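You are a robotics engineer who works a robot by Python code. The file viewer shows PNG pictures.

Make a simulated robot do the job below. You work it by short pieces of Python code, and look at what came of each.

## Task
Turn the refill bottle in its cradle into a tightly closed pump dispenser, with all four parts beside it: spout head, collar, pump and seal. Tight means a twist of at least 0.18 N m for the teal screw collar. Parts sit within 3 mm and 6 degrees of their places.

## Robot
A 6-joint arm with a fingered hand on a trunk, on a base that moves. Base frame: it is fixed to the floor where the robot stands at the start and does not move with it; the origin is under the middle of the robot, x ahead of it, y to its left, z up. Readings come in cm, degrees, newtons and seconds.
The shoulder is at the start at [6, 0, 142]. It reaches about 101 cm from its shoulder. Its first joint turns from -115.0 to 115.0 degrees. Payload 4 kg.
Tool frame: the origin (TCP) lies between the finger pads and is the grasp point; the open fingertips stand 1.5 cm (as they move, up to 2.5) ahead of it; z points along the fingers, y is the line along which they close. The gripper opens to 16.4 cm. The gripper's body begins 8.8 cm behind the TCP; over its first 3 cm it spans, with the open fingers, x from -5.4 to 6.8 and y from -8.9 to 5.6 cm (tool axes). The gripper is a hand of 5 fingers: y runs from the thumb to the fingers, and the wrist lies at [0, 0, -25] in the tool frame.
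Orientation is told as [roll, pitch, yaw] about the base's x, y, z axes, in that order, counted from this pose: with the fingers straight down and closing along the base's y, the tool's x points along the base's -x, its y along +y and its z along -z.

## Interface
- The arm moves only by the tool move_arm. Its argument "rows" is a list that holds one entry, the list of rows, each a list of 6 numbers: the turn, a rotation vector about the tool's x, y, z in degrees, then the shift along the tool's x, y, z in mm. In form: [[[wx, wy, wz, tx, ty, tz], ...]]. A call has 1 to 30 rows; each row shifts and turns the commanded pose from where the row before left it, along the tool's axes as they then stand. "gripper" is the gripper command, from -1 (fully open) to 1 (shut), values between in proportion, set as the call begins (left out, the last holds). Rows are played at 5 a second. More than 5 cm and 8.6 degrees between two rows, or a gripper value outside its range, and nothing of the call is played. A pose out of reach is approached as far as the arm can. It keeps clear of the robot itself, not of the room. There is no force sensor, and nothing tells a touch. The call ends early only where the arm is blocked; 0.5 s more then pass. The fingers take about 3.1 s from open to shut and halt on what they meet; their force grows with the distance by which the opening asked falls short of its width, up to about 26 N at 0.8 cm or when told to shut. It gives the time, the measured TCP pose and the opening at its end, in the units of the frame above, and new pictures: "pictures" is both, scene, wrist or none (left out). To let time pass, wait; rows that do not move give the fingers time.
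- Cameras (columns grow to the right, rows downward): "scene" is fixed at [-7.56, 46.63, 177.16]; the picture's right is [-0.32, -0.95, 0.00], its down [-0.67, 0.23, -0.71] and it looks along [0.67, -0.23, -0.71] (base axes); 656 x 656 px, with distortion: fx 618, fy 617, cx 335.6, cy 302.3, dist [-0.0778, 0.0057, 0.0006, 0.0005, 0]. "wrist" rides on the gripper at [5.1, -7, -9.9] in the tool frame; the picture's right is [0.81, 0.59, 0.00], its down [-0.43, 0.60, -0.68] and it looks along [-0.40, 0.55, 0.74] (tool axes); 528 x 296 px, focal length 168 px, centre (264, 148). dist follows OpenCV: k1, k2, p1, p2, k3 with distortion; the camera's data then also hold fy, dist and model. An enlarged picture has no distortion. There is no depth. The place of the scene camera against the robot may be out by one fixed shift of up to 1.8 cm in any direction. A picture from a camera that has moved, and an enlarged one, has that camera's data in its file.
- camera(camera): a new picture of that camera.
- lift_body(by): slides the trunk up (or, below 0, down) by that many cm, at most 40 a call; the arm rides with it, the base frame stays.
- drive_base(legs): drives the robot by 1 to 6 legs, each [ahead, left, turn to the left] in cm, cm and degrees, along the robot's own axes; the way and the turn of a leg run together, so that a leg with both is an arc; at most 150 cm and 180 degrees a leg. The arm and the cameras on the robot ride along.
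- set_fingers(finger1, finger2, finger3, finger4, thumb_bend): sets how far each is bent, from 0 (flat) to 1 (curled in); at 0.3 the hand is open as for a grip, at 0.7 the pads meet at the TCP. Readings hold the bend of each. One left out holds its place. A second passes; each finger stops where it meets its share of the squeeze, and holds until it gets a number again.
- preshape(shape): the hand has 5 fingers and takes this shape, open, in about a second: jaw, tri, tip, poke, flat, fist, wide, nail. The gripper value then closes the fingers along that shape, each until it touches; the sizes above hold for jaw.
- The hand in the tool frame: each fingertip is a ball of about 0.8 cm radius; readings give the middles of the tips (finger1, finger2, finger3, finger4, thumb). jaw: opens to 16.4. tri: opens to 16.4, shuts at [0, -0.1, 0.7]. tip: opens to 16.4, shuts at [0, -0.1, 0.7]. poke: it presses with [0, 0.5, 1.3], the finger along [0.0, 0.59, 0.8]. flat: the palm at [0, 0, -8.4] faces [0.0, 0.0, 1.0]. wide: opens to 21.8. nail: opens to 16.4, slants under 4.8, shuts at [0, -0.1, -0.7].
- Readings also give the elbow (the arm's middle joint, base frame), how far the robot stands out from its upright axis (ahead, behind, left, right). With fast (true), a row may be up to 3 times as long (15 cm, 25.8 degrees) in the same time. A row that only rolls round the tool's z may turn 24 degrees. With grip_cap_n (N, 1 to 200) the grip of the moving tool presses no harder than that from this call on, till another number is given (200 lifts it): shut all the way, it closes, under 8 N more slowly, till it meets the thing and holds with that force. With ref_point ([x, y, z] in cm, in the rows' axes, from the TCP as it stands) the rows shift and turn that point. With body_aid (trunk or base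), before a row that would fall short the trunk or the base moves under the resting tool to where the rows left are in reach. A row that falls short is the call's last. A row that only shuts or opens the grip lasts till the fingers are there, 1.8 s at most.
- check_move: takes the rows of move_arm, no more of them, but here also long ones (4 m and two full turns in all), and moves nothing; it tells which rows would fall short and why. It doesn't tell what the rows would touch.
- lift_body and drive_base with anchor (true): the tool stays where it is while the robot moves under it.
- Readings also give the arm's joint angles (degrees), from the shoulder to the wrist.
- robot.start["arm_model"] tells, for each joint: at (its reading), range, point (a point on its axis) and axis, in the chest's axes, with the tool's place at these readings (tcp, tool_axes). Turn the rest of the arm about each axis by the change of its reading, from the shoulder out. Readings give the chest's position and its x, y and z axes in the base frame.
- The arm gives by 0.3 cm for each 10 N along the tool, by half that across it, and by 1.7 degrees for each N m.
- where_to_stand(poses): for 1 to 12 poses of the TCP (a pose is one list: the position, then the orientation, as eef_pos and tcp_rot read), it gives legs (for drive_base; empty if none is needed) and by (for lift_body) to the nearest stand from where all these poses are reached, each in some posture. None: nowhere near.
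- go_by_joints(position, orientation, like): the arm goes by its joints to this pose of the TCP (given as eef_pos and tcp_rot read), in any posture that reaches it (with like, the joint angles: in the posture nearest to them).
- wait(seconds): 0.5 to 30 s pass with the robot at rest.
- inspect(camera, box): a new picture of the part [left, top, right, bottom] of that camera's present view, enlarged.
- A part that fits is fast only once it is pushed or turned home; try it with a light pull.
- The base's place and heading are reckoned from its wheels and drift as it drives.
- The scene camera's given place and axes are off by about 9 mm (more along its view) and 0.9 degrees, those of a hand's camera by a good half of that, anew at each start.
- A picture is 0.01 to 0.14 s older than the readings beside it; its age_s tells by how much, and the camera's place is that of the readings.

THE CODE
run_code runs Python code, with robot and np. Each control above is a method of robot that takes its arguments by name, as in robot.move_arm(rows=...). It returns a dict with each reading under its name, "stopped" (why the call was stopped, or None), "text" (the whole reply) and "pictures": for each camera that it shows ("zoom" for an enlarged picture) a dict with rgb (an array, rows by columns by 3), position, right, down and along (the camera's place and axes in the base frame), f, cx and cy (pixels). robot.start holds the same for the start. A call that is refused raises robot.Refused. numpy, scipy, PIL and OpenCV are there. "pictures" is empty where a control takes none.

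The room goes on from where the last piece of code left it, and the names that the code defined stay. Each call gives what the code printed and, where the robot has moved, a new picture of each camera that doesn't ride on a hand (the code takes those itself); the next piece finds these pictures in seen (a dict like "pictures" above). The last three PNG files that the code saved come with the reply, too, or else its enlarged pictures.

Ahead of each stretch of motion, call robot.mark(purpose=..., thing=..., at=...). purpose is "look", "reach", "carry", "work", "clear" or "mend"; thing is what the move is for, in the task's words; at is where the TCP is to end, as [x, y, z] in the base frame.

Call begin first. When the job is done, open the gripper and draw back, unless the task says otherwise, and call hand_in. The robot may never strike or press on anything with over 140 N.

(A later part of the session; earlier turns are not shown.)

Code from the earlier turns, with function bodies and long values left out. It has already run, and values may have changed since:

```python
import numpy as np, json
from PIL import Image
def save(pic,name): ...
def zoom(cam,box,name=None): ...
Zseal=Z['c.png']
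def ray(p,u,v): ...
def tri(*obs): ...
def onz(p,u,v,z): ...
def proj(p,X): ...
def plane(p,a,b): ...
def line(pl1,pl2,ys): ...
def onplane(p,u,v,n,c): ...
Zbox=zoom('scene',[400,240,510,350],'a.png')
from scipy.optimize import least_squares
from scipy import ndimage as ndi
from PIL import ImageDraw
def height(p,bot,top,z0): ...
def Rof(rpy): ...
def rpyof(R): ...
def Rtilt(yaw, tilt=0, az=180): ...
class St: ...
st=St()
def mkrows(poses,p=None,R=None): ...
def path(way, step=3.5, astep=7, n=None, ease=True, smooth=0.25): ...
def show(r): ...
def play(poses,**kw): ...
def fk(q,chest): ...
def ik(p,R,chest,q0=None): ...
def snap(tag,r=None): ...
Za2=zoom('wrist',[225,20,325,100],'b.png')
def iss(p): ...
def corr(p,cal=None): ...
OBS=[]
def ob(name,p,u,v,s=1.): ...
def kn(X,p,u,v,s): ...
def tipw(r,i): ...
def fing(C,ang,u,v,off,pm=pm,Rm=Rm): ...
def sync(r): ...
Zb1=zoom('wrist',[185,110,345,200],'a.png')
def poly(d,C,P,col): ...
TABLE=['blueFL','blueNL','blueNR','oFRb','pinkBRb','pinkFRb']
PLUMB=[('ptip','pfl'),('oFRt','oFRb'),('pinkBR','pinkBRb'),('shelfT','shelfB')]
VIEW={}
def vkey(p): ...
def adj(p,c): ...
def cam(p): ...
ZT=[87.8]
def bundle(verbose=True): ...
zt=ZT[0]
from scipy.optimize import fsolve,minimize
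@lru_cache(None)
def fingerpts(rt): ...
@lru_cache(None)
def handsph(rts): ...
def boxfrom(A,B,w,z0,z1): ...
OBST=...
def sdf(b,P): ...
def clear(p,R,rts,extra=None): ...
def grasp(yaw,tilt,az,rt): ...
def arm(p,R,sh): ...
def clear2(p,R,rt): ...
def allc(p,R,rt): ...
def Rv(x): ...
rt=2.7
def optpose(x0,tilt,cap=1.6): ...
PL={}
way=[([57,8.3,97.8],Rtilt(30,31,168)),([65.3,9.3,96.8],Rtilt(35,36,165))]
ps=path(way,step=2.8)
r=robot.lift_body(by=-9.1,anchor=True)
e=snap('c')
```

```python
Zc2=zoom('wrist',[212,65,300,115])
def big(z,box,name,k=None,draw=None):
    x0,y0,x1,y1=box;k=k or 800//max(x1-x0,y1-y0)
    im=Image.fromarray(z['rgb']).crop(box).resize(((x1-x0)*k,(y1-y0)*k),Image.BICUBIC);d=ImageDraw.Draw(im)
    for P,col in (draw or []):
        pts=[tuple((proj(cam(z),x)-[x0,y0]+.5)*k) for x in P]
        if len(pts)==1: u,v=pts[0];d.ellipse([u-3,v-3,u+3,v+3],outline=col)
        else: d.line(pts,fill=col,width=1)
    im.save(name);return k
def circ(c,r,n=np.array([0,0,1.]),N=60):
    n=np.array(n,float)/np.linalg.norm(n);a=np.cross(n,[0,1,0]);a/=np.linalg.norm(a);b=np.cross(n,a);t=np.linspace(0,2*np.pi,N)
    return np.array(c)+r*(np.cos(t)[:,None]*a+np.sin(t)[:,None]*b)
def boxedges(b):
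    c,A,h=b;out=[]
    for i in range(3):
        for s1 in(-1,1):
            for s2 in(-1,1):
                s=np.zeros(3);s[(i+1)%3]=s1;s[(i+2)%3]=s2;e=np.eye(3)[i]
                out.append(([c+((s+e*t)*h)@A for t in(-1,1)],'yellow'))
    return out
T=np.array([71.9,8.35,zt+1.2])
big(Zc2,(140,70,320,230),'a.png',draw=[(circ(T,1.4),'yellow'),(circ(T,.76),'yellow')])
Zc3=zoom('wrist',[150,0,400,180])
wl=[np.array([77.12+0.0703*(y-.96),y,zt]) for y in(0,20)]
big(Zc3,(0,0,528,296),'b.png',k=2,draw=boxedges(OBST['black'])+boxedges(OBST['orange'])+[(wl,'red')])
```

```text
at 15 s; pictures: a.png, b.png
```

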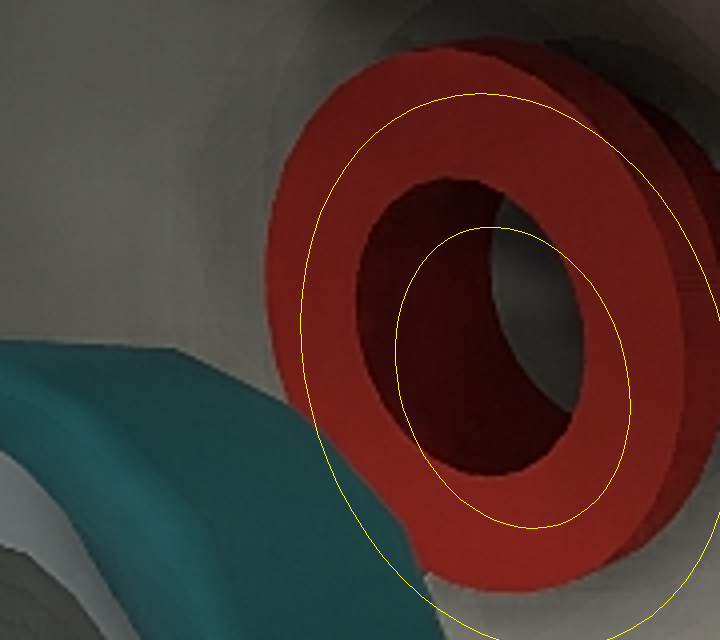

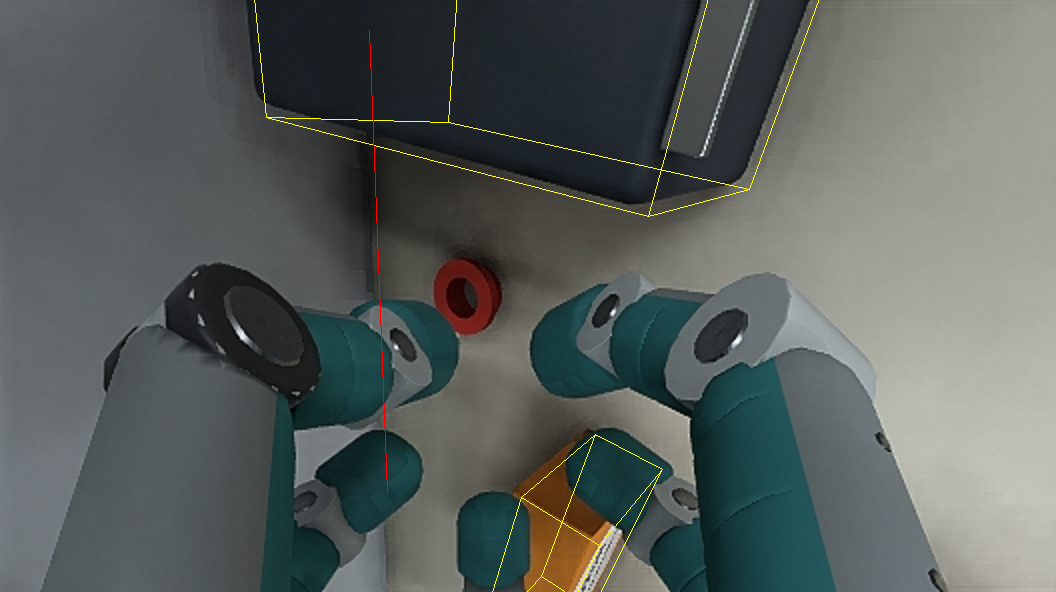

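```python
ob('seal',Zc2,257.25,151.0,1.5); ob('oBRt',Zc3,257,246.5,1)
for a in [(Zc3,293,214.5,1),(Zb1,46,54,2),(Za2,219,121,1.5)]: ob('oBRb',*a)
TABLE.append('oBRb');PLUMB.append(('oBRt','oBRb'))
for i,o in enumerate(OBS):
    if o[0]=='seal' and o[1] is Za2: OBS[i]=('seal',Za2,np.array([145.8,86.5]),.7)
bundle()
zt=ZT[0]
for z in (Zseal,Zc2,Za2):
    o=[o for o in OBS if o[0]=='seal' and o[1] is z][0];print(onz(cam(z),*o[2],zt+1.2),onz(corr(z),*o[2],zt+1.2))
print('wall',onz(corr(Zseal),0,180,zt),onz(corr(Zseal),600,62,zt),onz(cam(Zc3),187,130,zt))
print('black FL',height(corr(Zbox),(182,540),(204,380),zt)); print('black BL',height(corr(Zbox),(88,318),(106,155),zt))
print('black top edge (wrist)',onz(cam(Zc3),150,57,zt+7.1),onz(cam(Zc3),300,98,zt+7.1))
print({k:v for k,v in VIEW.items()}.values())
```

```text
scene [-0.15 -0.53  0.85  0.83  0.26  2.49] [0.18 0.26 0.19 0.41 0.31 0.31]
wrist [ 0.13 -0.06  0.34 -0.11  0.05  0.35] [0.13 0.15 0.19 0.08 0.07 0.14] table [np.float64(87.83503234929576)] 0.1585368452321721
blueFL [71.9  36.84 87.94] [0.25 0.23 0.17] [0.66 1.05]
blueNL [41.19 39.34 87.94] [0.18 0.19 0.17] [0.35 0.92]
blueNR [39.83 26.93 87.92] [0.16 0.17 0.17] [0.39 0.62]
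collar [42.83  8.16 89.81] [0.11 0.12 0.16] [0.04 0.45 0.22 0.46]
labA [46.99  1.79 95.51] [0.11 0.1  0.16] [0.48 0.65 2.19 1.15]
labB [41.53  2.13 95.52] [0.1  0.11 0.15] [0.06 0.4  0.38]
neck [ 57.45  58.69 103.83] [0.23 0.22 0.21] [0.22 0.66]
oBLt [68.54 20.88 93.24] [0.16 0.15 0.15] [0.49 1.11]
oBRb [66.91 12.6  87.83] [0.13 0.13 0.17] [0.91 1.25 1.16]
oBRt [66.86 12.59 93.25] [0.13 0.13 0.14] [0.43 1.55 0.6  0.02]
oFRb [63.99 13.21 87.82] [0.14 0.14 0.17] [0.28 1.83 0.11 0.54]
oFRt [64.02 13.18 93.26] [0.13 0.13 0.15] [0.53 0.07 0.45]
pfl [ 57.97  49.6  103.56] [0.19 0.19 0.17] [0.39 0.42 0.35]
pinkBL [58.65 15.8  93.27] [0.12 0.12 0.14] [0.28 0.38 0.13 0.52]
pinkBR [57.09 13.31 93.26] [0.11 0.12 0.14] [0.32 1.46 0.75 0.41]
pinkBRb [57.09 13.33 87.84] [0.12 0.13 0.16] [0.21 0.31 0.58]
pinkFRb [50.09 17.9  87.85] [0.12 0.13 0.16] [0.32 0.22 0.22 0.64]
ptip [ 57.98  49.57 107.49] [0.19 0.19 0.16] [0.25 0.62 0.42]
scr1 [60.13 46.39 88.81] [0.19 0.2  0.2 ] [0.16 0.72 0.51]
scr2 [52.95 46.79 88.81] [0.18 0.19 0.2 ] [0.15 1.01 0.78]
seal [72.37  8.27 88.7 ] [0.19 0.14 0.23] [0.26 0.7  0.36 0.17]
shelfB [ 58.52  36.85 119.51] [0.2  0.15 0.17] [0.16 0.75]
shelfT [ 58.54  36.84 120.87] [0.2  0.15 0.17] [0.14 0.74]
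spout [72.29 58.25 89.52] [0.28 0.27 0.27] [0.21 0.81 0.21]
known [-1.91 -0.88  0.73 -2.15  1.52  0.46  0.34  1.43  0.57 -0.85 -0.45  1.11  2.83  0.01  0.25 -0.38 -1.55 -0.44  2.09  1.01 -1.13 -0.47]
[72.05  8.41 89.04] [72.05  8.41 89.04]
[72.12  8.16 89.04] [72.2   8.15 89.04]
[72.16  8.2  89.04] [72.27  8.13 89.04]
wall [78.11 11.77 87.84] [77.34  0.92 87.84] [77.79  7.74 87.84]
black FL (array([63.38,  3.95, 87.84]), np.float64(7.3222131135872175), array([-0.17, -0.02]))
black BL (array([73.82,  2.6 , 87.84]), np.float64(7.466012290588874), array([-1.23, -0.13]))
black top edge (wrist) [72.67  2.57 94.94] [64.29  3.76 94.94]
dict_values([array([-0.01, -0.05, -0.02,  0.09, -0.01,  0.04]), array([ 0.03,  0.06,  0.03, -0.03,  0.03, -0.01]), array([-0.06, -0.02, -0.03, -0.  , -0.06, -0.  ]), array([ 0.  ,  0.03,  0.02, -0.05,  0.01, -0.02])])
at 15 s; pictures: none, as the robot has not moved
```

```python
zt=87.75
OBST.update(table=boxfrom((33,-100),(37,73),-60,80,zt),wall=boxfrom((77.33-2.1,0.92-30),(82.15,70.7),-10,0,200),
 black=boxfrom((63.38,3.92),(73.82,2.5),-12,zt,95.25),orange=boxfrom((64.0,13.19),(66.88,12.59),8.5,zt,93.26))
seal=np.array([72.2,8.25,zt+1.0]);SH=np.array([5.95,0.05,84.24]);rt=2.75
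for tilt,x0 in ((31,[69.5,9.4,93,35,161]),(26,[70.7,9.2,91.6,35,156]),(21,[71.2,8.9,90.8,33,153]),(16,[71.7,8.5,90.2,31,149]),(12,[71.9,8.4,89.9,29,150])):
    PL[tilt]=optpose(np.array(x0,float),tilt)
way=[([69.4,9.4,93.1],Rtilt(35,31.5,161)),([70.85,9.15,91.4],Rtilt(35,25,155)),([71.4,8.8,90.7],Rtilt(33,19.5,151))]
ps=path(way,step=1.3,astep=2.5,smooth=.1)
for p,R in ps: print(p,allc(p,R,rt))
```

```text
31 [ 69.57   9.51  92.81  35.43 161.03] [ 2.23  4.4   0.8   1.93  0.71  4.74  0.88  2.57 15.19  3.01 16.02 12.32]
26 [ 71.07   9.3   91.16  40.24 152.49] [ 0.79  2.71  0.81  3.12  0.79  6.06  0.95  2.7  17.09  1.16 19.51  8.39]
21 [ 70.76   9.36  90.42  39.32 152.42] [ 0.23  2.58  0.76  3.04  0.75  6.05  0.8   2.43 17.27  0.9  20.61  6.29]
16 [ 71.69   8.71  90.11  34.58 140.9 ] [ 0.15  0.89  0.55  3.67  0.61  7.46  0.62  2.24 16.64  0.62 23.86  1.63]
12 [ 71.67   8.55  89.98  29.6  149.51] [ 0.16  0.57  0.38  3.46  0.48  7.63  0.48  2.03 16.26  0.43 24.36  0.74]
[65.84  9.31 96.31] [ 5.58  8.34  1.39  2.18  1.39  3.22  1.21  3.04 12.82  7.59 11.38 13.86]
[66.45  9.33 95.77] [ 5.06  7.7   1.24  2.07  0.84  3.27  0.72  2.62 13.11  6.85 12.1  13.66]
[67.15  9.35 95.13] [ 4.45  6.95  1.11  1.98  0.54  3.48  0.33  2.28 13.49  6.   12.95 13.41]
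[67.97  9.37 94.39] [ 3.73  6.08  1.01  1.76  0.47  3.86  0.2   2.1  14.    5.04 13.95 13.09]
[68.89  9.39 93.56] [ 2.94  5.11  0.78  1.67  0.64  4.42  0.51  2.22 14.65  3.98 15.09 12.69]
[69.65  9.36 92.81] [ 2.24  4.26  0.71  1.87  0.75  4.92  0.69  2.42 15.33  3.01 16.31 11.78]
[70.17  9.27 92.2 ] [ 1.72  3.62  0.72  2.17  0.61  5.35  0.6   2.34 15.98  2.33 17.55 10.33]
[70.65  9.18 91.63] [ 1.24  3.01  0.74  2.52  0.56  5.79  0.64  2.26 16.62  1.71 18.76  8.93]
[70.96  9.08 91.26] [ 0.95  2.49  0.72  2.76  0.53  6.16  0.49  2.22 17.09  1.35 19.71  7.69]
[71.13  8.97 91.05] [ 0.8   2.13  0.66  2.89  0.53  6.45  0.47  2.06 17.41  1.17 20.42  6.64]
[71.27  8.88 90.87] [ 0.67  1.82  0.61  3.01  0.54  6.7   0.34  2.04 17.56  1.04 21.06  5.72]
[71.4  8.8 90.7] [ 0.56  1.55  0.57  3.12  0.54  6.93  0.33  2.   17.4   0.92 21.64  4.89]
at 15 s; pictures: none, as the robot has not moved
```

```python
def allc(p,R,rt,held=False):
    q2,q6,F=arm(p,R,SH);S=handsph((rt,)*5);Wp=p-25*R[:,2];ax=np.cross(Wp-F[0,:3],R[:,2]);ax/=np.linalg.norm(ax)
    P=np.vstack([S[:,:3]@R.T+p,F[:,:3],Wp+2.2*ax,Wp-2.2*ax]);rad=np.r_[S[:,3],F[:,3],3.6,3.6]
    dd=[(sdf(b,P)-rad).min() for k,b in OBST.items()]
    dz=np.c_[np.hypot(*(P[:,:2]-seal[:2]).T)-1.4,P[:,2]-(zt+1.2)];dd.append(9 if held else (np.linalg.norm(np.maximum(dz,0),axis=1)+np.minimum(dz.max(1),0)-rad).min())
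    return np.array(dd+[(q2+16)/2,(80-q6)/2])
OFF=np.array([.3,0,0,0,0,0,-.35,0,0,.15,0,0.5])
def P6(x): return x[:3],Rtilt(x[3],x[4],x[5])
def optpath(X,rt,held=False,it=30,cap=1.2):
    X=np.array(X,float);sc=np.array([1,1,1,8,3,10.])
    def full(y): return np.vstack([X[0],X[1:-1]+y.reshape(-1,6)*sc,X[-1]])
    def cost(y):
        Y=full(y);c=[]
        for a,b in zip(Y[:-1],Y[1:]):
            for t in (.33,.67,1): c.append(allc(*P6(a+(b-a)*t),rt,held)+OFF)
        c=np.minimum(np.array(c),cap);return np.exp(-c*4).sum()+.02*(y**2).sum()+.02*((np.diff(Y,2,axis=0)/sc)**2).sum()
    r=minimize(cost,np.zeros((len(X)-2)*6),method='L-BFGS-B',options=dict(maxiter=it,eps=1e-3));return full(r.x)
X=optpath([[65.3,9.3,96.8,35,36,165],[67.5,9.2,94.6,34,35,167],[69.5,9.1,92.8,34,31,165],[70.8,9,91.3,34,25,160],[71.4,8.7,90.5,32,19,155],[71.8,8.5,90.05,29,14,151]],rt)
print(X)
for a,b in zip(X[:-1],X[1:]):
    for t in (.5,1): print(allc(*P6(a+(b-a)*t),rt))
```

```text
[[ 65.3    9.3   96.8   35.    36.   165.  ]
 [ 67.39   9.41  95.16  29.22  38.35 169.46]
 [ 69.36   9.45  93.61  34.36  37.23 161.76]
 [ 71.07   9.24  92.4   39.72  33.7  151.95]
 [ 71.4    9.11  90.88  41.56  27.43 146.82]
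 [ 71.8    8.5   90.05  29.    14.   151.  ]]
[ 5.21  7.91  1.33  2.09  1.18  3.13  1.32  3.14 12.62  7.12 10.61 15.7 ]
[ 4.38  6.91  1.27  1.68  1.05  3.37  1.66  3.55 12.78  5.79 11.01 17.39]
[ 3.59  5.9   0.95  1.69  0.91  3.89  1.32  3.22 13.56  4.59 12.36 16.44]
[ 2.82  4.88  0.84  1.82  0.8   4.33  1.42  3.19 14.44  3.41 13.77 15.39]
[ 2.28  3.92  0.89  2.21  0.68  4.98  1.49  3.04 15.47  2.46 15.48 13.3 ]
[ 1.76  2.96  0.96  2.91  0.76  5.66  1.65  3.2  16.55  1.53 17.24 11.2 ]
[ 1.13  2.67  0.9   3.16  0.75  5.9   1.54  3.21 17.01  1.17 18.43  9.47]
[ 0.5   2.4   0.85  3.43  0.79  6.2   1.43  3.16 17.47  0.96 19.63  7.8 ]
[ 0.29  1.48  0.58  3.38  0.66  6.97  0.67  2.36 17.3   0.68 21.18  5.26]
[ 0.14  0.59  0.41  3.46  0.43  7.67  0.46  2.05 16.51  0.6  23.2   2.01]
at 15 s; pictures: none, as the robot has not moved
```

```python
way=[P6(x) for x in ([67.4,9.4,95.1,31,38,168],[69.36,9.45,93.6,34.4,37.2,161.8],[71.0,9.24,92.35,39,33.5,152],[71.4,9.1,91.15,40,27.8,148])]
ps=path(way,step=1.1,astep=2.5,smooth=.1)
print(np.array([allc(p,R,rt) for p,R in ps]).min(0),len(ps))
r=play(ps); rd=r; print(r['chest position'],r['fingertips'])
e=snap('d'); save(e['w'],'a.png')
Zd1=zoom('wrist',[220,95,308,145],'b.png')
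Zd_h=zoom('scene',[330,190,480,340],'c.png')
```

```text
[ 0.74  2.38  0.81  1.67  0.66  3.13  1.21  2.96 12.61  0.98 10.46  8.11] 14
{'time': 17.9, 'eef_pos': [71.33, 9.01, 91.13], 'tcp_rot': [-26.6, -8.2, 41.8], 'grip_width': 3.94, 'bend': [0.6, 0.61, 0.61, 0.6, 0.6], 'joint angles': [-15.3, 21.8, 0.0, 76.8, -22.5, 63.5, -107.5], 'elbow': [22.04, 4.39, 115.71], 'stopped': None}
err [-0.07 -0.09 -0.02] [-0.03  0.08 -0.16]
[0.15, 0.12, 84.25] [[2.53, -0.82, 0.68], [1.64, 2.26, 0.68], [-1.63, 2.23, 0.67], [-2.55, -0.84, 0.64], [-0.01, -2.84, 0.71]]
at 18 s; pictures: scene, a.png, b.png, c.png
```

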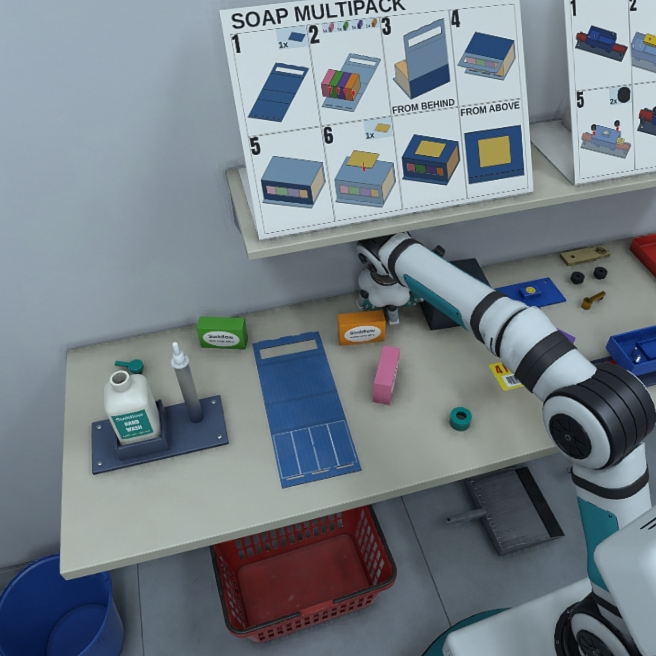

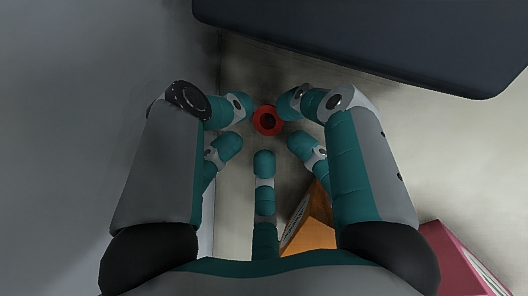

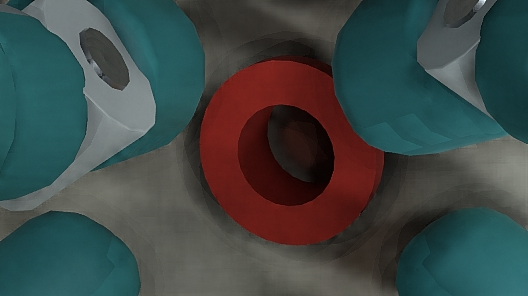

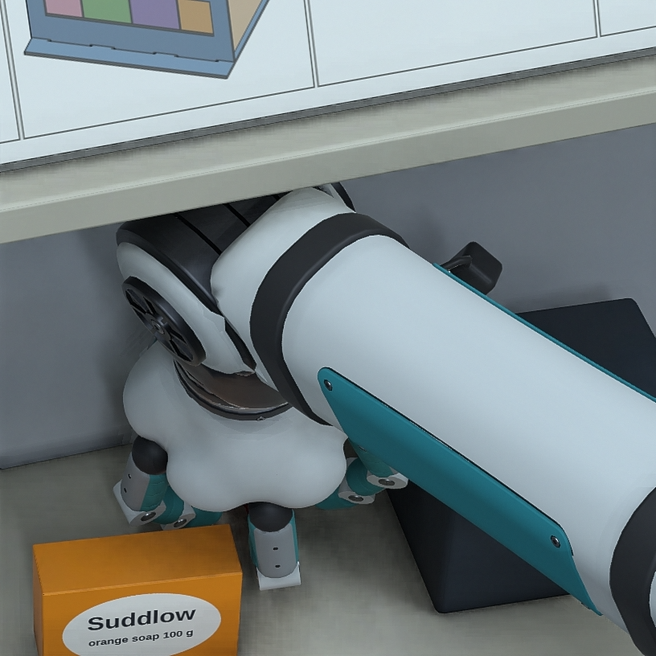

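```python
def projN(p,X):
    X=np.atleast_2d(X)-p['position'];z=X@p['along'];return np.c_[p['f']*(X@p['right'])/z+p['cx'],p['f']*(X@p['down'])/z+p['cy']]
def edges(z,P,k=6,thr=2.0,sig=1.0,keep=None):
    # strongest colour edge along the normals of a projected curve
    uv=projN(cam(z),P);t=np.gradient(uv,axis=0);n=np.c_[t[:,1],-t[:,0]];n/=np.linalg.norm(n,axis=1)[:,None]+1e-9
    im=ndi.gaussian_filter(z['rgb'].astype(float),(sig,sig,0));s=np.arange(-k,k+.01,.25);out=[];H,Wd=im.shape[:2]
    for i,(a,b) in enumerate(zip(uv,n)):
        q=a+s[:,None]*b
        if q.min()<1 or q[:,0].max()>Wd-2 or q[:,1].max()>H-2: continue
        v=np.stack([ndi.map_coordinates(im[...,c],[q[:,1],q[:,0]],order=1) for c in range(3)],1)
        g=ndi.gaussian_filter1d(np.linalg.norm(np.gradient(v,axis=0),axis=1)*4,2);j=g.argmax()
        if g[j]>thr and 1<j<len(s)-2 and (keep is None or keep(q[j],v)): out.append(q[j])
    return np.array(out).reshape(-1,2)
def circres(C,uv,c,r,n=np.array([0,0,1.])):
    # pixel distance of edge points from a 3D circle
    P=projN(C,circ(c,r,n,121));a,b=P[:-1],P[1:];d=b-a
    t=np.clip(((uv[:,None]-a)*d).sum(2)/(d*d).sum(1),0,1);e=uv[:,None]-(a+t[...,None]*d);D=np.linalg.norm(e,axis=2);j=D.argmin(1);i=np.arange(len(uv))
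    return (e[i,j,0]*d[j,1]-e[i,j,1]*d[j,0])/np.linalg.norm(d[j],axis=1)
def fitc(z,c,r,k=6,free='xyr',n=np.array([0,0,1.]),thr=2.0,keep=None):
    x=np.r_[c,r].astype(float);idx=['xyzr'.index(a) for a in free];C=cam(z)
    for kk in (k,max(2.5,k/2)):
        uv=edges(z,circ(x[:3],x[3],n,90),kk,thr,keep=keep)
        def f(y):
            w=x.copy();w[idx]=y;return circres(C,uv,w[:3],w[3],n)
        s=least_squares(f,x[idx],loss='cauchy',f_scale=.6);x[idx]=s.x
    good=np.abs(s.fun)<1.2
    return x,uv[good],(int(good.sum()),round(float(s.fun[good].std()),2))
E={}
for nm,z,uv in (('scene',Zseal,(321,319.5)),('c',Zc2,(257.25,151)),('d',Zd1,(285.5,155))):
    c=onz(cam(z),*uv,88.85)
    xi,ei,qi=fitc(z,c,.75);xo,eo,qo=fitc(z,xi[:3],xi[3]*1.4/.755,k=3);print(nm,xi,qi,xo,qo);E[nm]=(z,ei,eo)
    print('   centre px',proj(cam(z),xi[:3]))
def f(x): return np.concatenate([circres(cam(z),e,x[:3],r) for z,ei,eo in E.values() for e,r in((ei,x[3]),(eo,x[4]))])
print(least_squares(f,[72.2,8.2,88.8,.75,1.4]).x)
big(Zd1,(170,40,410,260),'a.png',draw=[(circ(xi[:3],xi[3]),'yellow'),(circ(xo[:3],xo[3]),'yellow'),(circ(xi[:3]-[0,0,1.2],xi[3]),'cyan')])
```

```text
scene [72.22  8.33 88.85  0.75] (90, 0.17) [72.22  8.34 88.85  1.37] (90, 0.24)
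   centre px [320.66 318.71]
c [72.28  8.24 88.85  0.76] (90, 0.12) [72.27  8.24 88.85  1.38] (76, 0.19)
   centre px [256.63 151.94]
d [72.22  8.27 88.85  0.76] (90, 0.16) [72.22  8.27 88.85  1.38] (78, 0.21)
   centre px [284.61 155.79]
[72.26  8.29 88.8   0.76  1.38]
at 18 s; pictures: a.png
```

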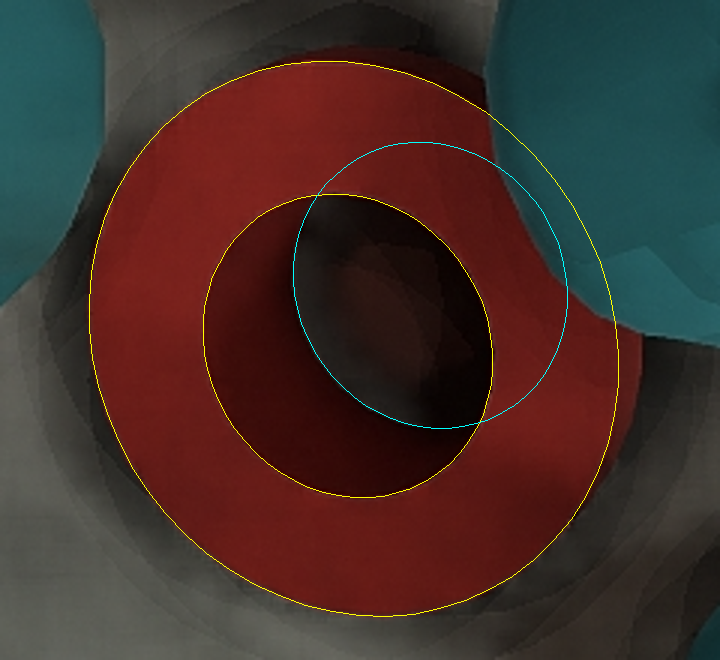

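```python
zt=87.78;seal=np.array([72.24,8.28,88.7]);OBST['table']=boxfrom((33,-100),(37,73),-60,80,zt)
for tilt,az,yaw,rt_ in ((9,160,26,2.45),(9,155,27,2.45),(8.5,165,25,2.45),(10,155,28,2.45)):
    p,R=grasp(yaw,tilt,az,rt_);p=p+[-.08,.05,0];q,pts,c=ik(p,R,[.1,.1,84.25],rd['joint angles']);print(tilt,az,yaw,p,allc(p,R,rt_),q)
pg,Rg=grasp(27,9.3,157,2.45);pg=pg+[-.08,.05,0]
way=[P6([71.7,8.8,90.45,36,20,147]),P6([71.95,8.5,90.0,30,14,150]),(pg,Rg)]
ps=path(way,step=.6,astep=2.5,smooth=.1)
for p,R in ps: print(p,allc(p,R,2.45))
print(robot.check_move(rows=[mkrows(ps)])['text'])
```

```text
9 160 26 [72.06  8.37 89.68] [ 0.01  0.13  0.22  3.92  0.47  8.42  0.68  2.27 15.61  0.18 24.87 -0.34] [  -8.82   33.45    0.     58.2    -4.4    80.55 -106.76]
9 155 27 [72.06  8.38 89.68] [ 0.01  0.13  0.34  4.    0.5   8.42  0.72  2.3  15.56  0.18 25.08 -0.68] [  -9.09   33.86    0.     57.55   -5.11   81.22 -107.46]
8.5 165 25 [72.06  8.36 89.65] [ 0.01  0.09  0.1   3.88  0.45  8.46  0.68  2.27 15.54  0.16 24.93 -0.42] [  -8.45   33.56    0.     58.02   -3.44   80.7  -106.22]
10 155 28 [72.05  8.38 89.72] [ 0.01  0.24  0.42  3.97  0.57  8.36  0.65  2.26 15.75  0.2  24.67 -0.03] [  -9.32   33.04   -0.     58.87   -5.72   79.92 -108.09]
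[71.45  9.05 91.04] [ 0.77  2.4   1.01  3.57  0.71  6.42  1.13  2.84 17.54  0.73 19.72  7.56]
[71.5   9.   90.92] [ 0.69  2.21  0.96  3.6   0.7   6.6   1.04  2.66 17.7   0.69 20.11  6.94]
[71.56  8.94 90.77] [ 0.59  1.99  0.91  3.64  0.71  6.81  0.85  2.52 17.58  0.64 20.57  6.2 ]
[71.63  8.87 90.61] [ 0.48  1.74  0.84  3.7   0.71  7.04  0.69  2.41 17.42  0.54 21.13  5.33]
[71.71  8.79 90.43] [ 0.38  1.47  0.76  3.76  0.71  7.28  0.65  2.24 17.2   0.42 21.74  4.37]
[71.78  8.7  90.3 ] [ 0.3   1.22  0.71  3.78  0.65  7.5   0.55  2.18 16.99  0.35 22.24  3.61]
[71.85  8.61 90.17] [ 0.22  0.97  0.65  3.81  0.59  7.73  0.49  2.17 16.76  0.29 22.75  2.85]
[71.92  8.53 90.05] [ 0.16  0.75  0.6   3.84  0.55  7.94  0.52  2.12 16.52  0.26 23.23  2.14]
[71.97  8.48 89.94] [ 0.11  0.56  0.55  3.87  0.53  8.1   0.56  2.12 16.28  0.24 23.7   1.43]
[72.    8.44 89.85] [ 0.07  0.41  0.51  3.91  0.51  8.21  0.56  2.16 16.05  0.24 24.14  0.76]
[72.03  8.4  89.77] [ 0.04  0.28  0.44  3.94  0.51  8.31  0.61  2.22 15.84  0.2  24.52  0.18]
[72.06  8.37 89.7 ] [ 0.01  0.16  0.32  3.96  0.52  8.4   0.68  2.28 15.64  0.19 24.87 -0.34]
every row is in reach
fingertips at the last pose, as now bent (base frame): [[70.2, 6.4, 88.9], [69.7, 9.5, 88.6], [72.5, 11.0, 89.0], [74.8, 8.8, 89.4], [73.3, 5.8, 89.4]]
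at 18 s; pictures: scene
```

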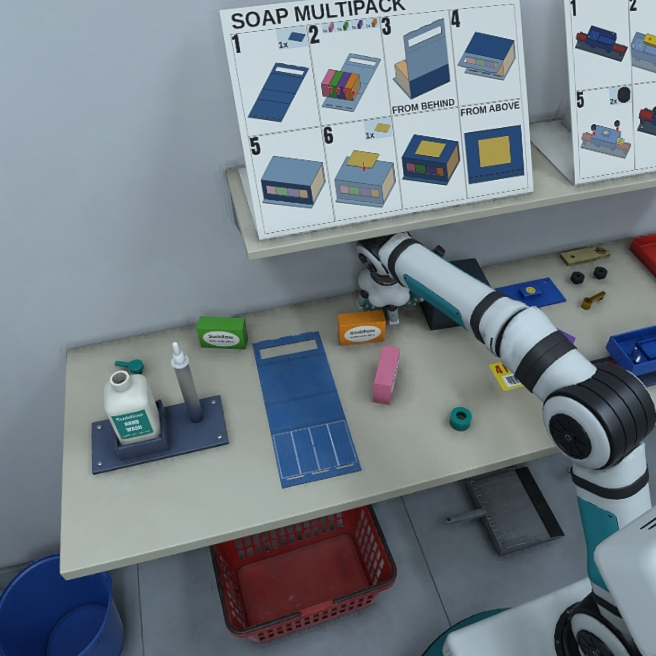

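```python
pg,Rg=grasp(27,9.7,157,2.45);pg=pg+[-.02,.12,0]
way=[P6([71.7,8.85,90.45,36,20,147]),P6([71.98,8.57,90.0,30,14,150]),(pg,Rg)]
r=play(path(way,step=.6,astep=2.5,smooth=.1),gripper=0.595); re_=r; print(r['chest position'],r['fingertips'])
print(np.array([tipw(r,i) for i in range(5)]))
e=snap('e'); save(e['w'],'a.png')
Ze1=zoom('wrist',[212,100,316,158],'b.png')
Ze_h=zoom('scene',[330,210,480,360],'c.png')
```

```text
{'time': 20.8, 'eef_pos': [72.15, 8.39, 89.82], 'tcp_rot': [-7.4, -6.3, 27.3], 'grip_width': 3.41, 'bend': [0.62, 0.62, 0.62, 0.62, 0.61], 'joint angles': [-9.1, 32.4, 0.0, 59.3, -5.2, 79.8, -107.2], 'elbow': [27.96, 3.3, 112.12], 'stopped': None}
err [ 0.04 -0.06  0.11] [ 0.09 -0.05 -0.1 ]
[0.16, 0.11, 84.25] [[2.31, -0.78, 0.7], [1.47, 1.89, 0.64], [-1.4, 2.0, 0.67], [-2.23, -0.8, 0.76], [0.01, -2.57, 0.62]]
[[70.56  6.6  88.98]
 [70.12  9.36 88.79]
 [72.61 10.76 89.06]
 [74.59  8.65 89.42]
 [73.37  6.06 89.54]]
at 21 s; pictures: scene, a.png, b.png, c.png
```

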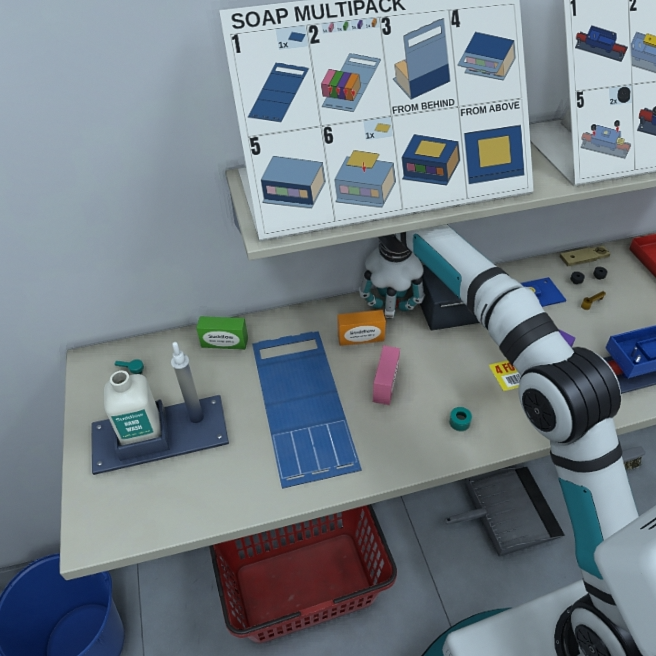

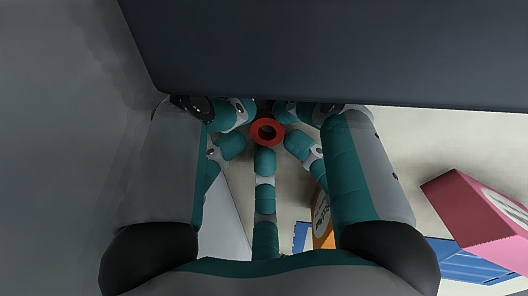

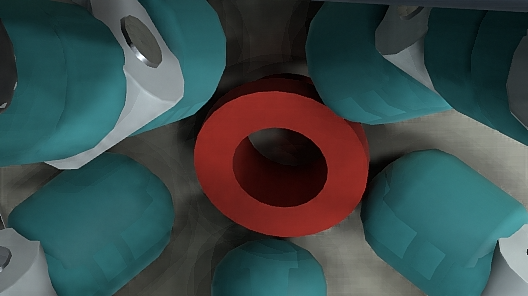

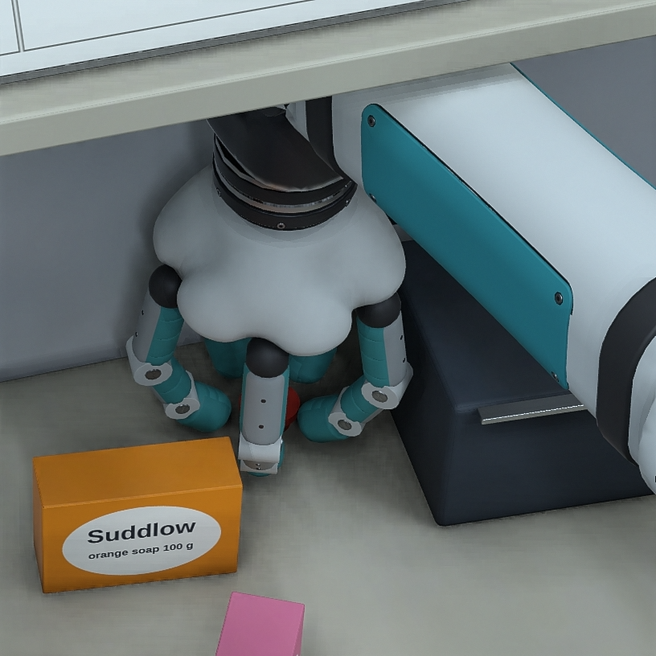

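```python
c=onz(cam(Ze1),280,166,88.87)
xi,ei,qi=fitc(Ze1,c,.755);xo,eo,qo=fitc(Ze1,xi[:3],1.375,k=3);print(xi,qi,xo,qo)
xo2,_,q2_=fitc(Ze1,xo[:3],1.375,k=3,free='xyz');print(xo2,q2_)
E['e']=(Ze1,ei,eo)
def f(x): return np.concatenate([circres(cam(z),e,x[:3],r) for k,(z,ei,eo) in E.items() if k!='scene' for e,r in((ei,x[3]),(eo,x[4]))])
print(least_squares(f,[72.2,8.2,88.8,.75,1.4]).x)
def sph(z,c,r):
    d=np.array(c)-cam(z)['position'];return circ(c,r,d)
big(Ze1,(0,0,528,296),'a.png',k=2,draw=[(sph(Ze1,tipw(re_,i),.8),'yellow') for i in range(5)]+[(circ(xo[:3],xo[3]),'yellow')])
```

```text
[72.02  8.36 88.87  0.76] (90, 0.14) [72.02  8.36 88.87  1.38] (85, 0.22)
[72.01  8.32 88.93  1.38] (85, 0.22)
[72.01  8.12 89.24  0.74  1.35]
at 21 s; pictures: a.png
```

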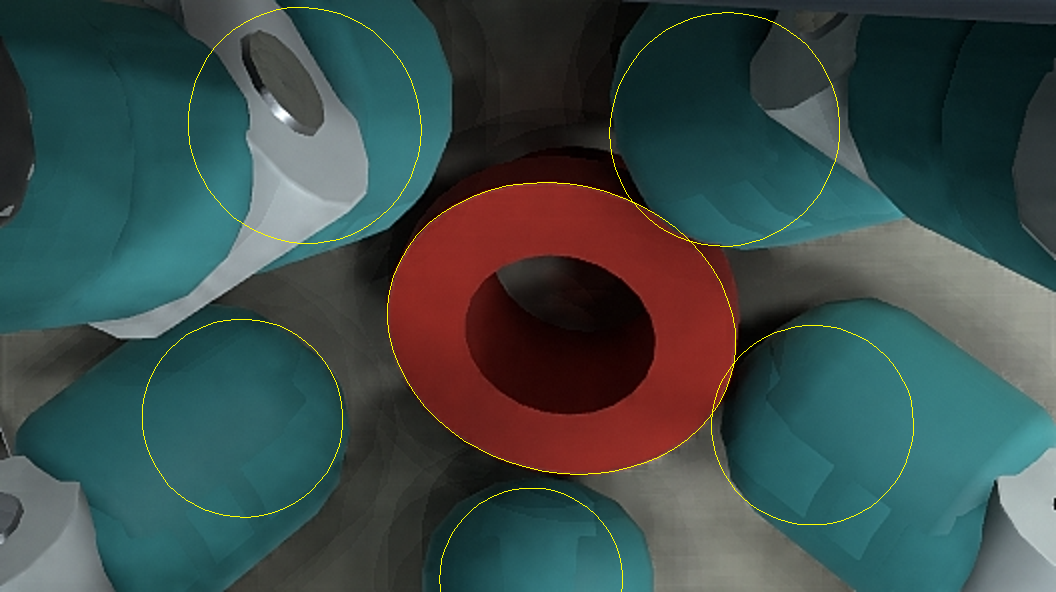

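```python
r=play([(st.p+[-.03,0,-.13],st.R),(st.p+[-.06,0,-.25],st.R)])
print(np.array([tipw(r,i) for i in range(5)]))
r=play([(st.p,st.R)]*3,gripper=1,grip_cap_n=8); rf=r
print(r['fingertips']);print(np.array([tipw(r,i) for i in range(5)]))
e=snap('f')
Zf1=zoom('wrist',[212,100,316,158],'a.png')
Zf_h=zoom('scene',[355,260,435,340],'b.png')
```

```text
{'time': 21.7, 'eef_pos': [72.01, 8.37, 89.91], 'tcp_rot': [-7.5, -6.4, 27.3], 'grip_width': 3.41, 'bend': [0.62, 0.63, 0.62, 0.62, 0.61], 'joint angles': [-9.1, 32.1, 0.0, 59.9, -5.2, 79.5, -107.2], 'elbow': [27.54, 3.55, 112.24], 'stopped': None}
err [-0.04 -0.08  0.45] [ 0.05 -0.18 -0.11]
[[70.43  6.58 89.06]
 [70.01  9.43 88.87]
 [72.47 10.74 89.15]
 [74.45  8.63 89.51]
 [73.23  6.04 89.63]]
{'time': 23.0, 'eef_pos': [71.85, 8.39, 89.66], 'tcp_rot': [-7.6, -6.4, 27.4], 'grip_width': 2.48, 'bend': [0.65, 0.66, 0.65, 0.65, 0.63], 'joint angles': [-9.1, 32.1, 0.0, 60.1, -5.2, 79.3, -107.2], 'elbow': [27.54, 3.55, 112.24], 'stopped': None}
err [-0.2  -0.06  0.2 ] [-0.04 -0.23 -0.02]
[[1.73, -0.65, 0.56], [0.97, 1.41, 0.59], [-1.05, 1.58, 0.61], [-1.87, -0.62, 0.59], [0.06, -1.94, 0.64]]
[[70.7   6.99 89.  ]
 [70.46  9.16 88.79]
 [72.17 10.23 88.97]
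 [73.87  8.66 89.37]
 [72.76  6.6  89.28]]
at 23 s; pictures: scene, a.png, b.png
```

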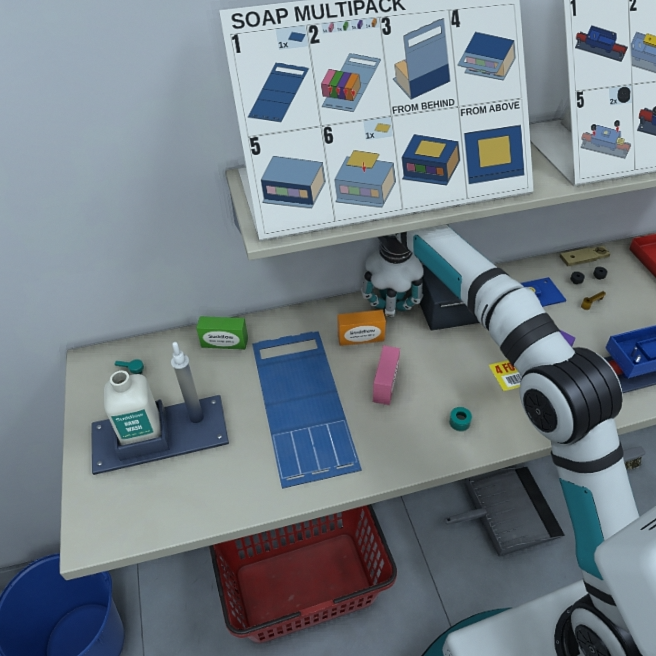

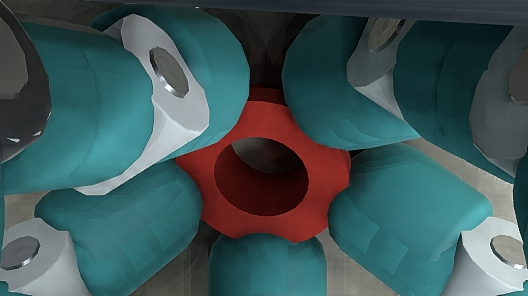

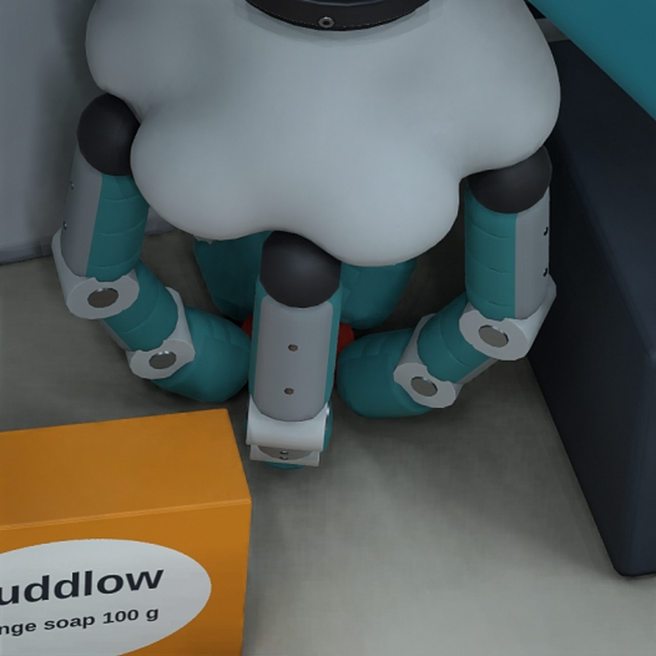

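```python
def nvec(a,b): v=np.array([np.tan(np.radians(a)),np.tan(np.radians(b)),1.]);return v/np.linalg.norm(v)
def fitfull(z,c,n0,rings,k=6,fixn=False,thr=2.0):
    # rings: list of (radius, offset along normal); returns centre, normal
    C=cam(z);x=np.r_[c,np.degrees(np.arctan2(n0[0],n0[2])),np.degrees(np.arctan2(n0[1],n0[2]))];x0=x.copy()
    for kk in (k,max(2.5,k/2),2.5):
        n=nvec(*x[3:]);UV=[edges(z,circ(x[:3]+h*n,r,n,90),kk,thr) for r,h in rings]
        def f(y):
            n=nvec(*y[3:]);return np.r_[np.concatenate([circres(C,uv,y[:3]+h*n,r,n) for uv,(r,h) in zip(UV,rings) if len(uv)]),(y[3:]-x0[3:])*(50 if fixn else .02)]
        s=least_squares(f,x,loss='cauchy',f_scale=.4);x=s.x
    good=np.abs(s.fun[:-2])<1
    return x[:3],nvec(*x[3:]),(int(good.sum()),round(float(s.fun[:-2][good].std()),2))
def totool(r,X): return Rof(r['tcp_rot']).T@(np.array(X)-r['eef_pos'])
c,n,q_=fitfull(Zf1,onz(cam(Zf1),261,176,88.95),[0,0,1],[(.755,0),(1.375,0)]);print(c,n,q_,totool(rf,c),Rof(rf['tcp_rot']).T@n)
big(Zf1,(120,50,400,280),'a.png',k=3,draw=[(circ(c,.755,n),'yellow'),(circ(c,1.375,n),'yellow'),(circ(c-1.1*n,.755,n),'cyan'),(circ(c-.4*n,1.375,n),'cyan')])
print([ (round(float(np.linalg.norm(np.cross(tipw(rf,i)-c,n))),2),round(float((tipw(rf,i)-c)@n),2)) for i in range(5)])
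```

```text
[72.13  8.29 88.79] [ 0.   -0.01  1.  ] (124, 0.23) [-0.11 -0.1   0.91] [-0.11 -0.14 -0.98]
[(1.94, 0.21), (1.88, -0.02), (1.94, 0.17), (1.77, 0.58), (1.8, 0.5)]
at 23 s; pictures: a.png
```

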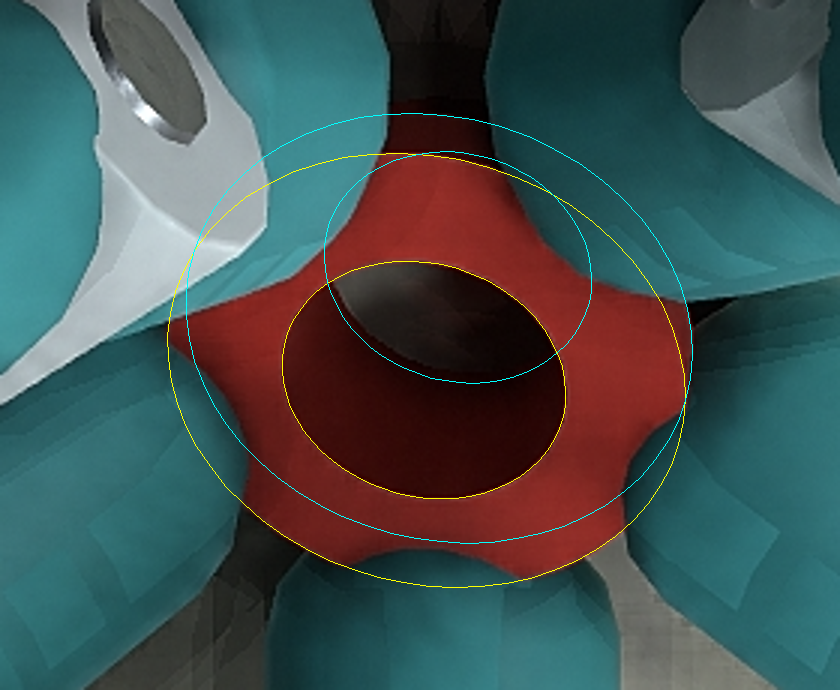

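```python
robot.mark(purpose='carry',thing='seal',at=[57.4,58.7,105])
way=[P6([72.0,8.5,90.0,27,10,157]),P6([71.9,8.6,90.45,30,14,152]),P6([71.6,8.85,91.1,35,20,150]),P6([71.1,9.1,92.0,38,27,152])]
ps=path(way,step=.6,astep=3,smooth=.1)
print(np.array([allc(p,R,1.9,True) for p,R in ps]).min(0),len(ps))
r=play(ps); rg=r; print(r['fingertips'])
e=snap('g')
Zg1=zoom('wrist',[212,100,316,158],'b.png')
Rm=Rof(r['tcp_rot']);c0=np.array(r['eef_pos'])+Rm@[-.11,-.1,.91];n0=Rm@[-.11,-.14,-.98]
c,n,q_=fitfull(Zg1,c0,n0,[(.755,0),(1.375,0)],k=10);print(c,n,q_,totool(r,c),Rm.T@n)
big(Zg1,(120,50,400,280),'a.png',k=3,draw=[(circ(c,.755,n),'yellow'),(circ(c,1.375,n),'yellow'),(circ(c-1.1*n,.755,n),'cyan')])
```

```text
[ 0.18  0.68  0.81  3.6   0.57  6.54  0.08  1.7  15.8   9.   18.77  0.  ] 10
{'time': 25.4, 'eef_pos': [71.03, 8.99, 92.23], 'tcp_rot': [-25.0, -10.7, 40.4], 'grip_width': 2.4, 'bend': [0.65, 0.68, 0.66, 0.66, 0.64], 'joint angles': [-14.5, 20.4, 0.0, 77.2, -20.1, 63.1, -107.4], 'elbow': [21.28, 3.88, 116.07], 'stopped': None}
err [-0.07 -0.11  0.23] [ 0.01 -0.07  0.03]
[[1.57, -0.7, 0.58], [0.9, 1.13, 0.38], [-1.15, 1.36, 0.68], [-1.67, -0.59, 0.6], [0.0, -1.44, 0.38]]
[71.6   8.77 91.57] [-0.26  0.32  0.91] (37, 0.56) [-0.17 -0.19  0.86] [-0.17 -0.   -0.98]
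at 25 s; pictures: scene, b.png, a.png
```

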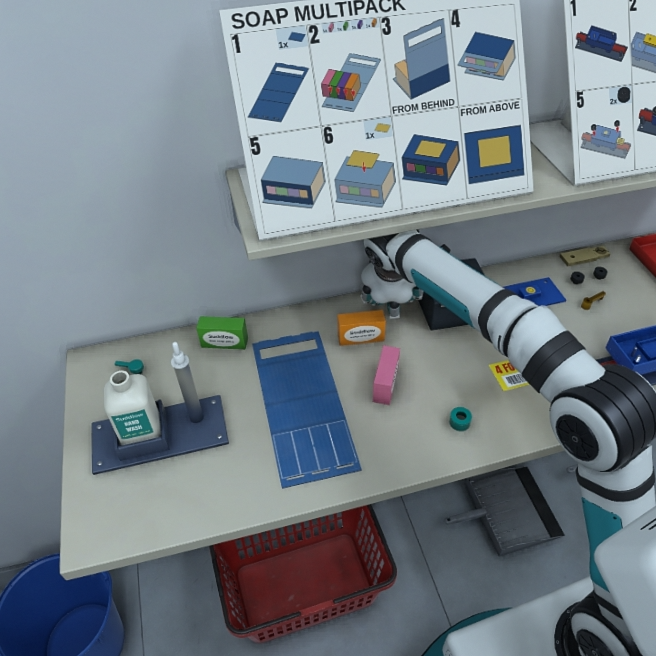

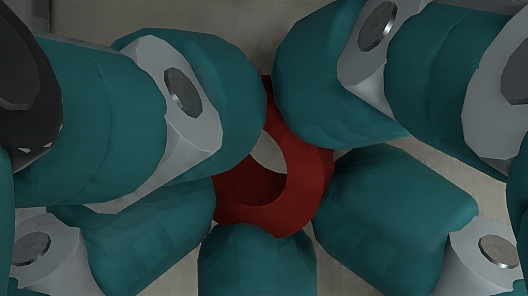

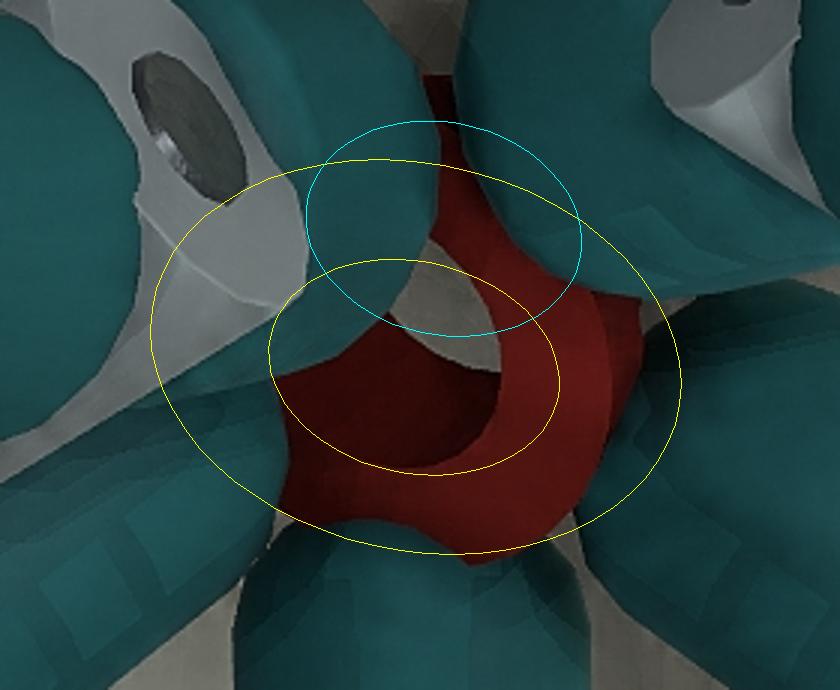

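```python
def un(pts,box,k): return np.array(pts,float)/k+np.array(box[:2])-.5
bx=(120,50,400,280)
U=[(un([(430,238),(465,265),(490,305),(501,350),(500,390),(490,425),(465,452),(420,467),(380,465),(350,457)],bx,3),.755,0),
   (un([(592,295),(605,335),(611,385),(608,430),(595,470),(570,515),(530,548),(480,564)],bx,3),1.375,0),
   (un([(390,315),(420,345),(460,365),(497,372)],bx,3),.755,-1.1),(un([(640,300),(643,340),(635,385)],bx,3),1.375,-.4)]
def fitman(z,U,c0,a0):
    C=cam(z)
    def f(y):
        n=nvec(*y[3:]);return np.concatenate([circres(C,uv,y[:3]+h*n,r,n) for uv,r,h in U])
    s=least_squares(f,np.r_[c0,a0],loss='soft_l1');return s.x[:3],nvec(*s.x[3:]),s.fun
for a0 in ([0,0],[20,-20],[-20,20],[20,20]):
    c,n,res=fitman(Zg1,U,c0,a0);print(c,n,totool(rg,c),Rm.T@n,res.std())
c,n,res=fitman(Zg1,U,c0,[0,0])
big(Zg1,bx,'a.png',k=3,draw=[(circ(c,.755,n),'yellow'),(circ(c,1.375,n),'yellow'),(circ(c-1.1*n,.755,n),'cyan'),(circ(c-.4*n,1.375,n),'cyan')])
print([ (round(float(np.linalg.norm(np.cross(tipw(rg,i)-c,n))),2),round(float((tipw(rg,i)-c)@n),2)) for i in range(5)])
```

```text
[71.9   8.72 91.44] [0.09 0.11 0.99] [-0.33 -0.33  1.11] [-0.32 -0.37 -0.87] 0.8860697123974555
[71.9   8.72 91.44] [0.09 0.11 0.99] [-0.33 -0.33  1.11] [-0.32 -0.37 -0.87] 0.8860616351975185
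[71.9   8.72 91.44] [0.09 0.11 0.99] [-0.33 -0.33  1.11] [-0.32 -0.37 -0.87] 0.8860679251688062
[71.9   8.72 91.44] [0.09 0.11 0.99] [-0.33 -0.33  1.11] [-0.32 -0.37 -0.87] 0.8855834039110373
[(2.0, -0.01), (2.02, -0.3), (1.93, 0.01), (1.09, 0.98), (0.99, 0.95)]
at 25 s; pictures: a.png
```

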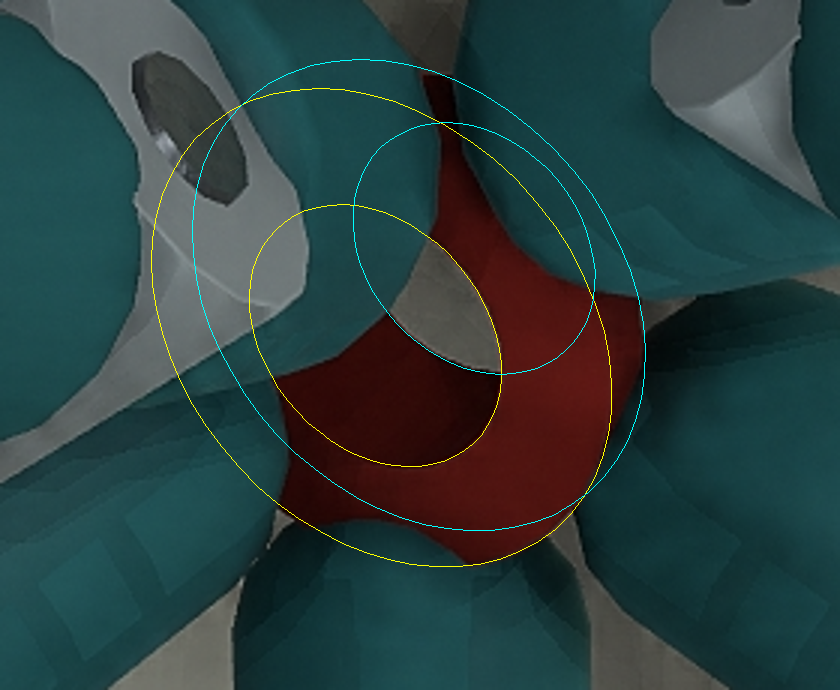

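```python
r=robot.wait(seconds=1.5); sync(r); print(r['fingertips']); rg2=r
Zg2=zoom('wrist',[212,100,316,158],'b.png')
sc_t=np.array([-0.33,-0.33,1.11]);sn_t=np.array([-0.32,-0.37,-0.87])
def held(z,r,c_t,n_t,rings,name=None,box=(120,50,400,280),k=5,fixn=False):
    Rm=Rof(r['tcp_rot']);c,n,q_=fitfull(z,np.array(r['eef_pos'])+Rm@c_t,Rm@n_t,rings,k=k,fixn=fixn);print('world',c,n,q_,'tool',totool(r,c),Rm.T@n)
    if name: big(z,box,name,draw=[(circ(c+h*n,rr,n),'yellow') for rr,h in rings])
    return c,n,totool(r,c),Rm.T@n
SR=[(.755,0),(1.375,0),(.755,-1.1)]
held(Zg1,rg,sc_t,sn_t,SR,k=3); o=held(Zg2,r,sc_t,sn_t,SR,'a.png')
```

```text
{'time': 26.9, 'eef_pos': [71.06, 8.97, 92.18], 'tcp_rot': [-25.0, -10.6, 40.4], 'grip_width': 2.4, 'bend': [0.65, 0.68, 0.66, 0.66, 0.64], 'joint angles': [-14.5, 20.5, 0.0, 77.1, -20.0, 63.2, -107.4], 'elbow': [21.68, 3.95, 116.05], 'stopped': None}
[0.15, 0.12, 84.25]
[[1.57, -0.7, 0.58], [0.9, 1.13, 0.38], [-1.15, 1.36, 0.68], [-1.67, -0.59, 0.6], [0.0, -1.44, 0.38]]
world [71.86  8.65 91.55] [0.09 0.12 0.99] (99, 0.39) tool [-0.28 -0.4   1.01] [-0.33 -0.37 -0.87]
world [71.91  8.67 91.44] [0.09 0.12 0.99] (88, 0.35) tool [-0.31 -0.36  1.06] [-0.33 -0.37 -0.87]
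at 27 s; pictures: scene, b.png, a.png
```

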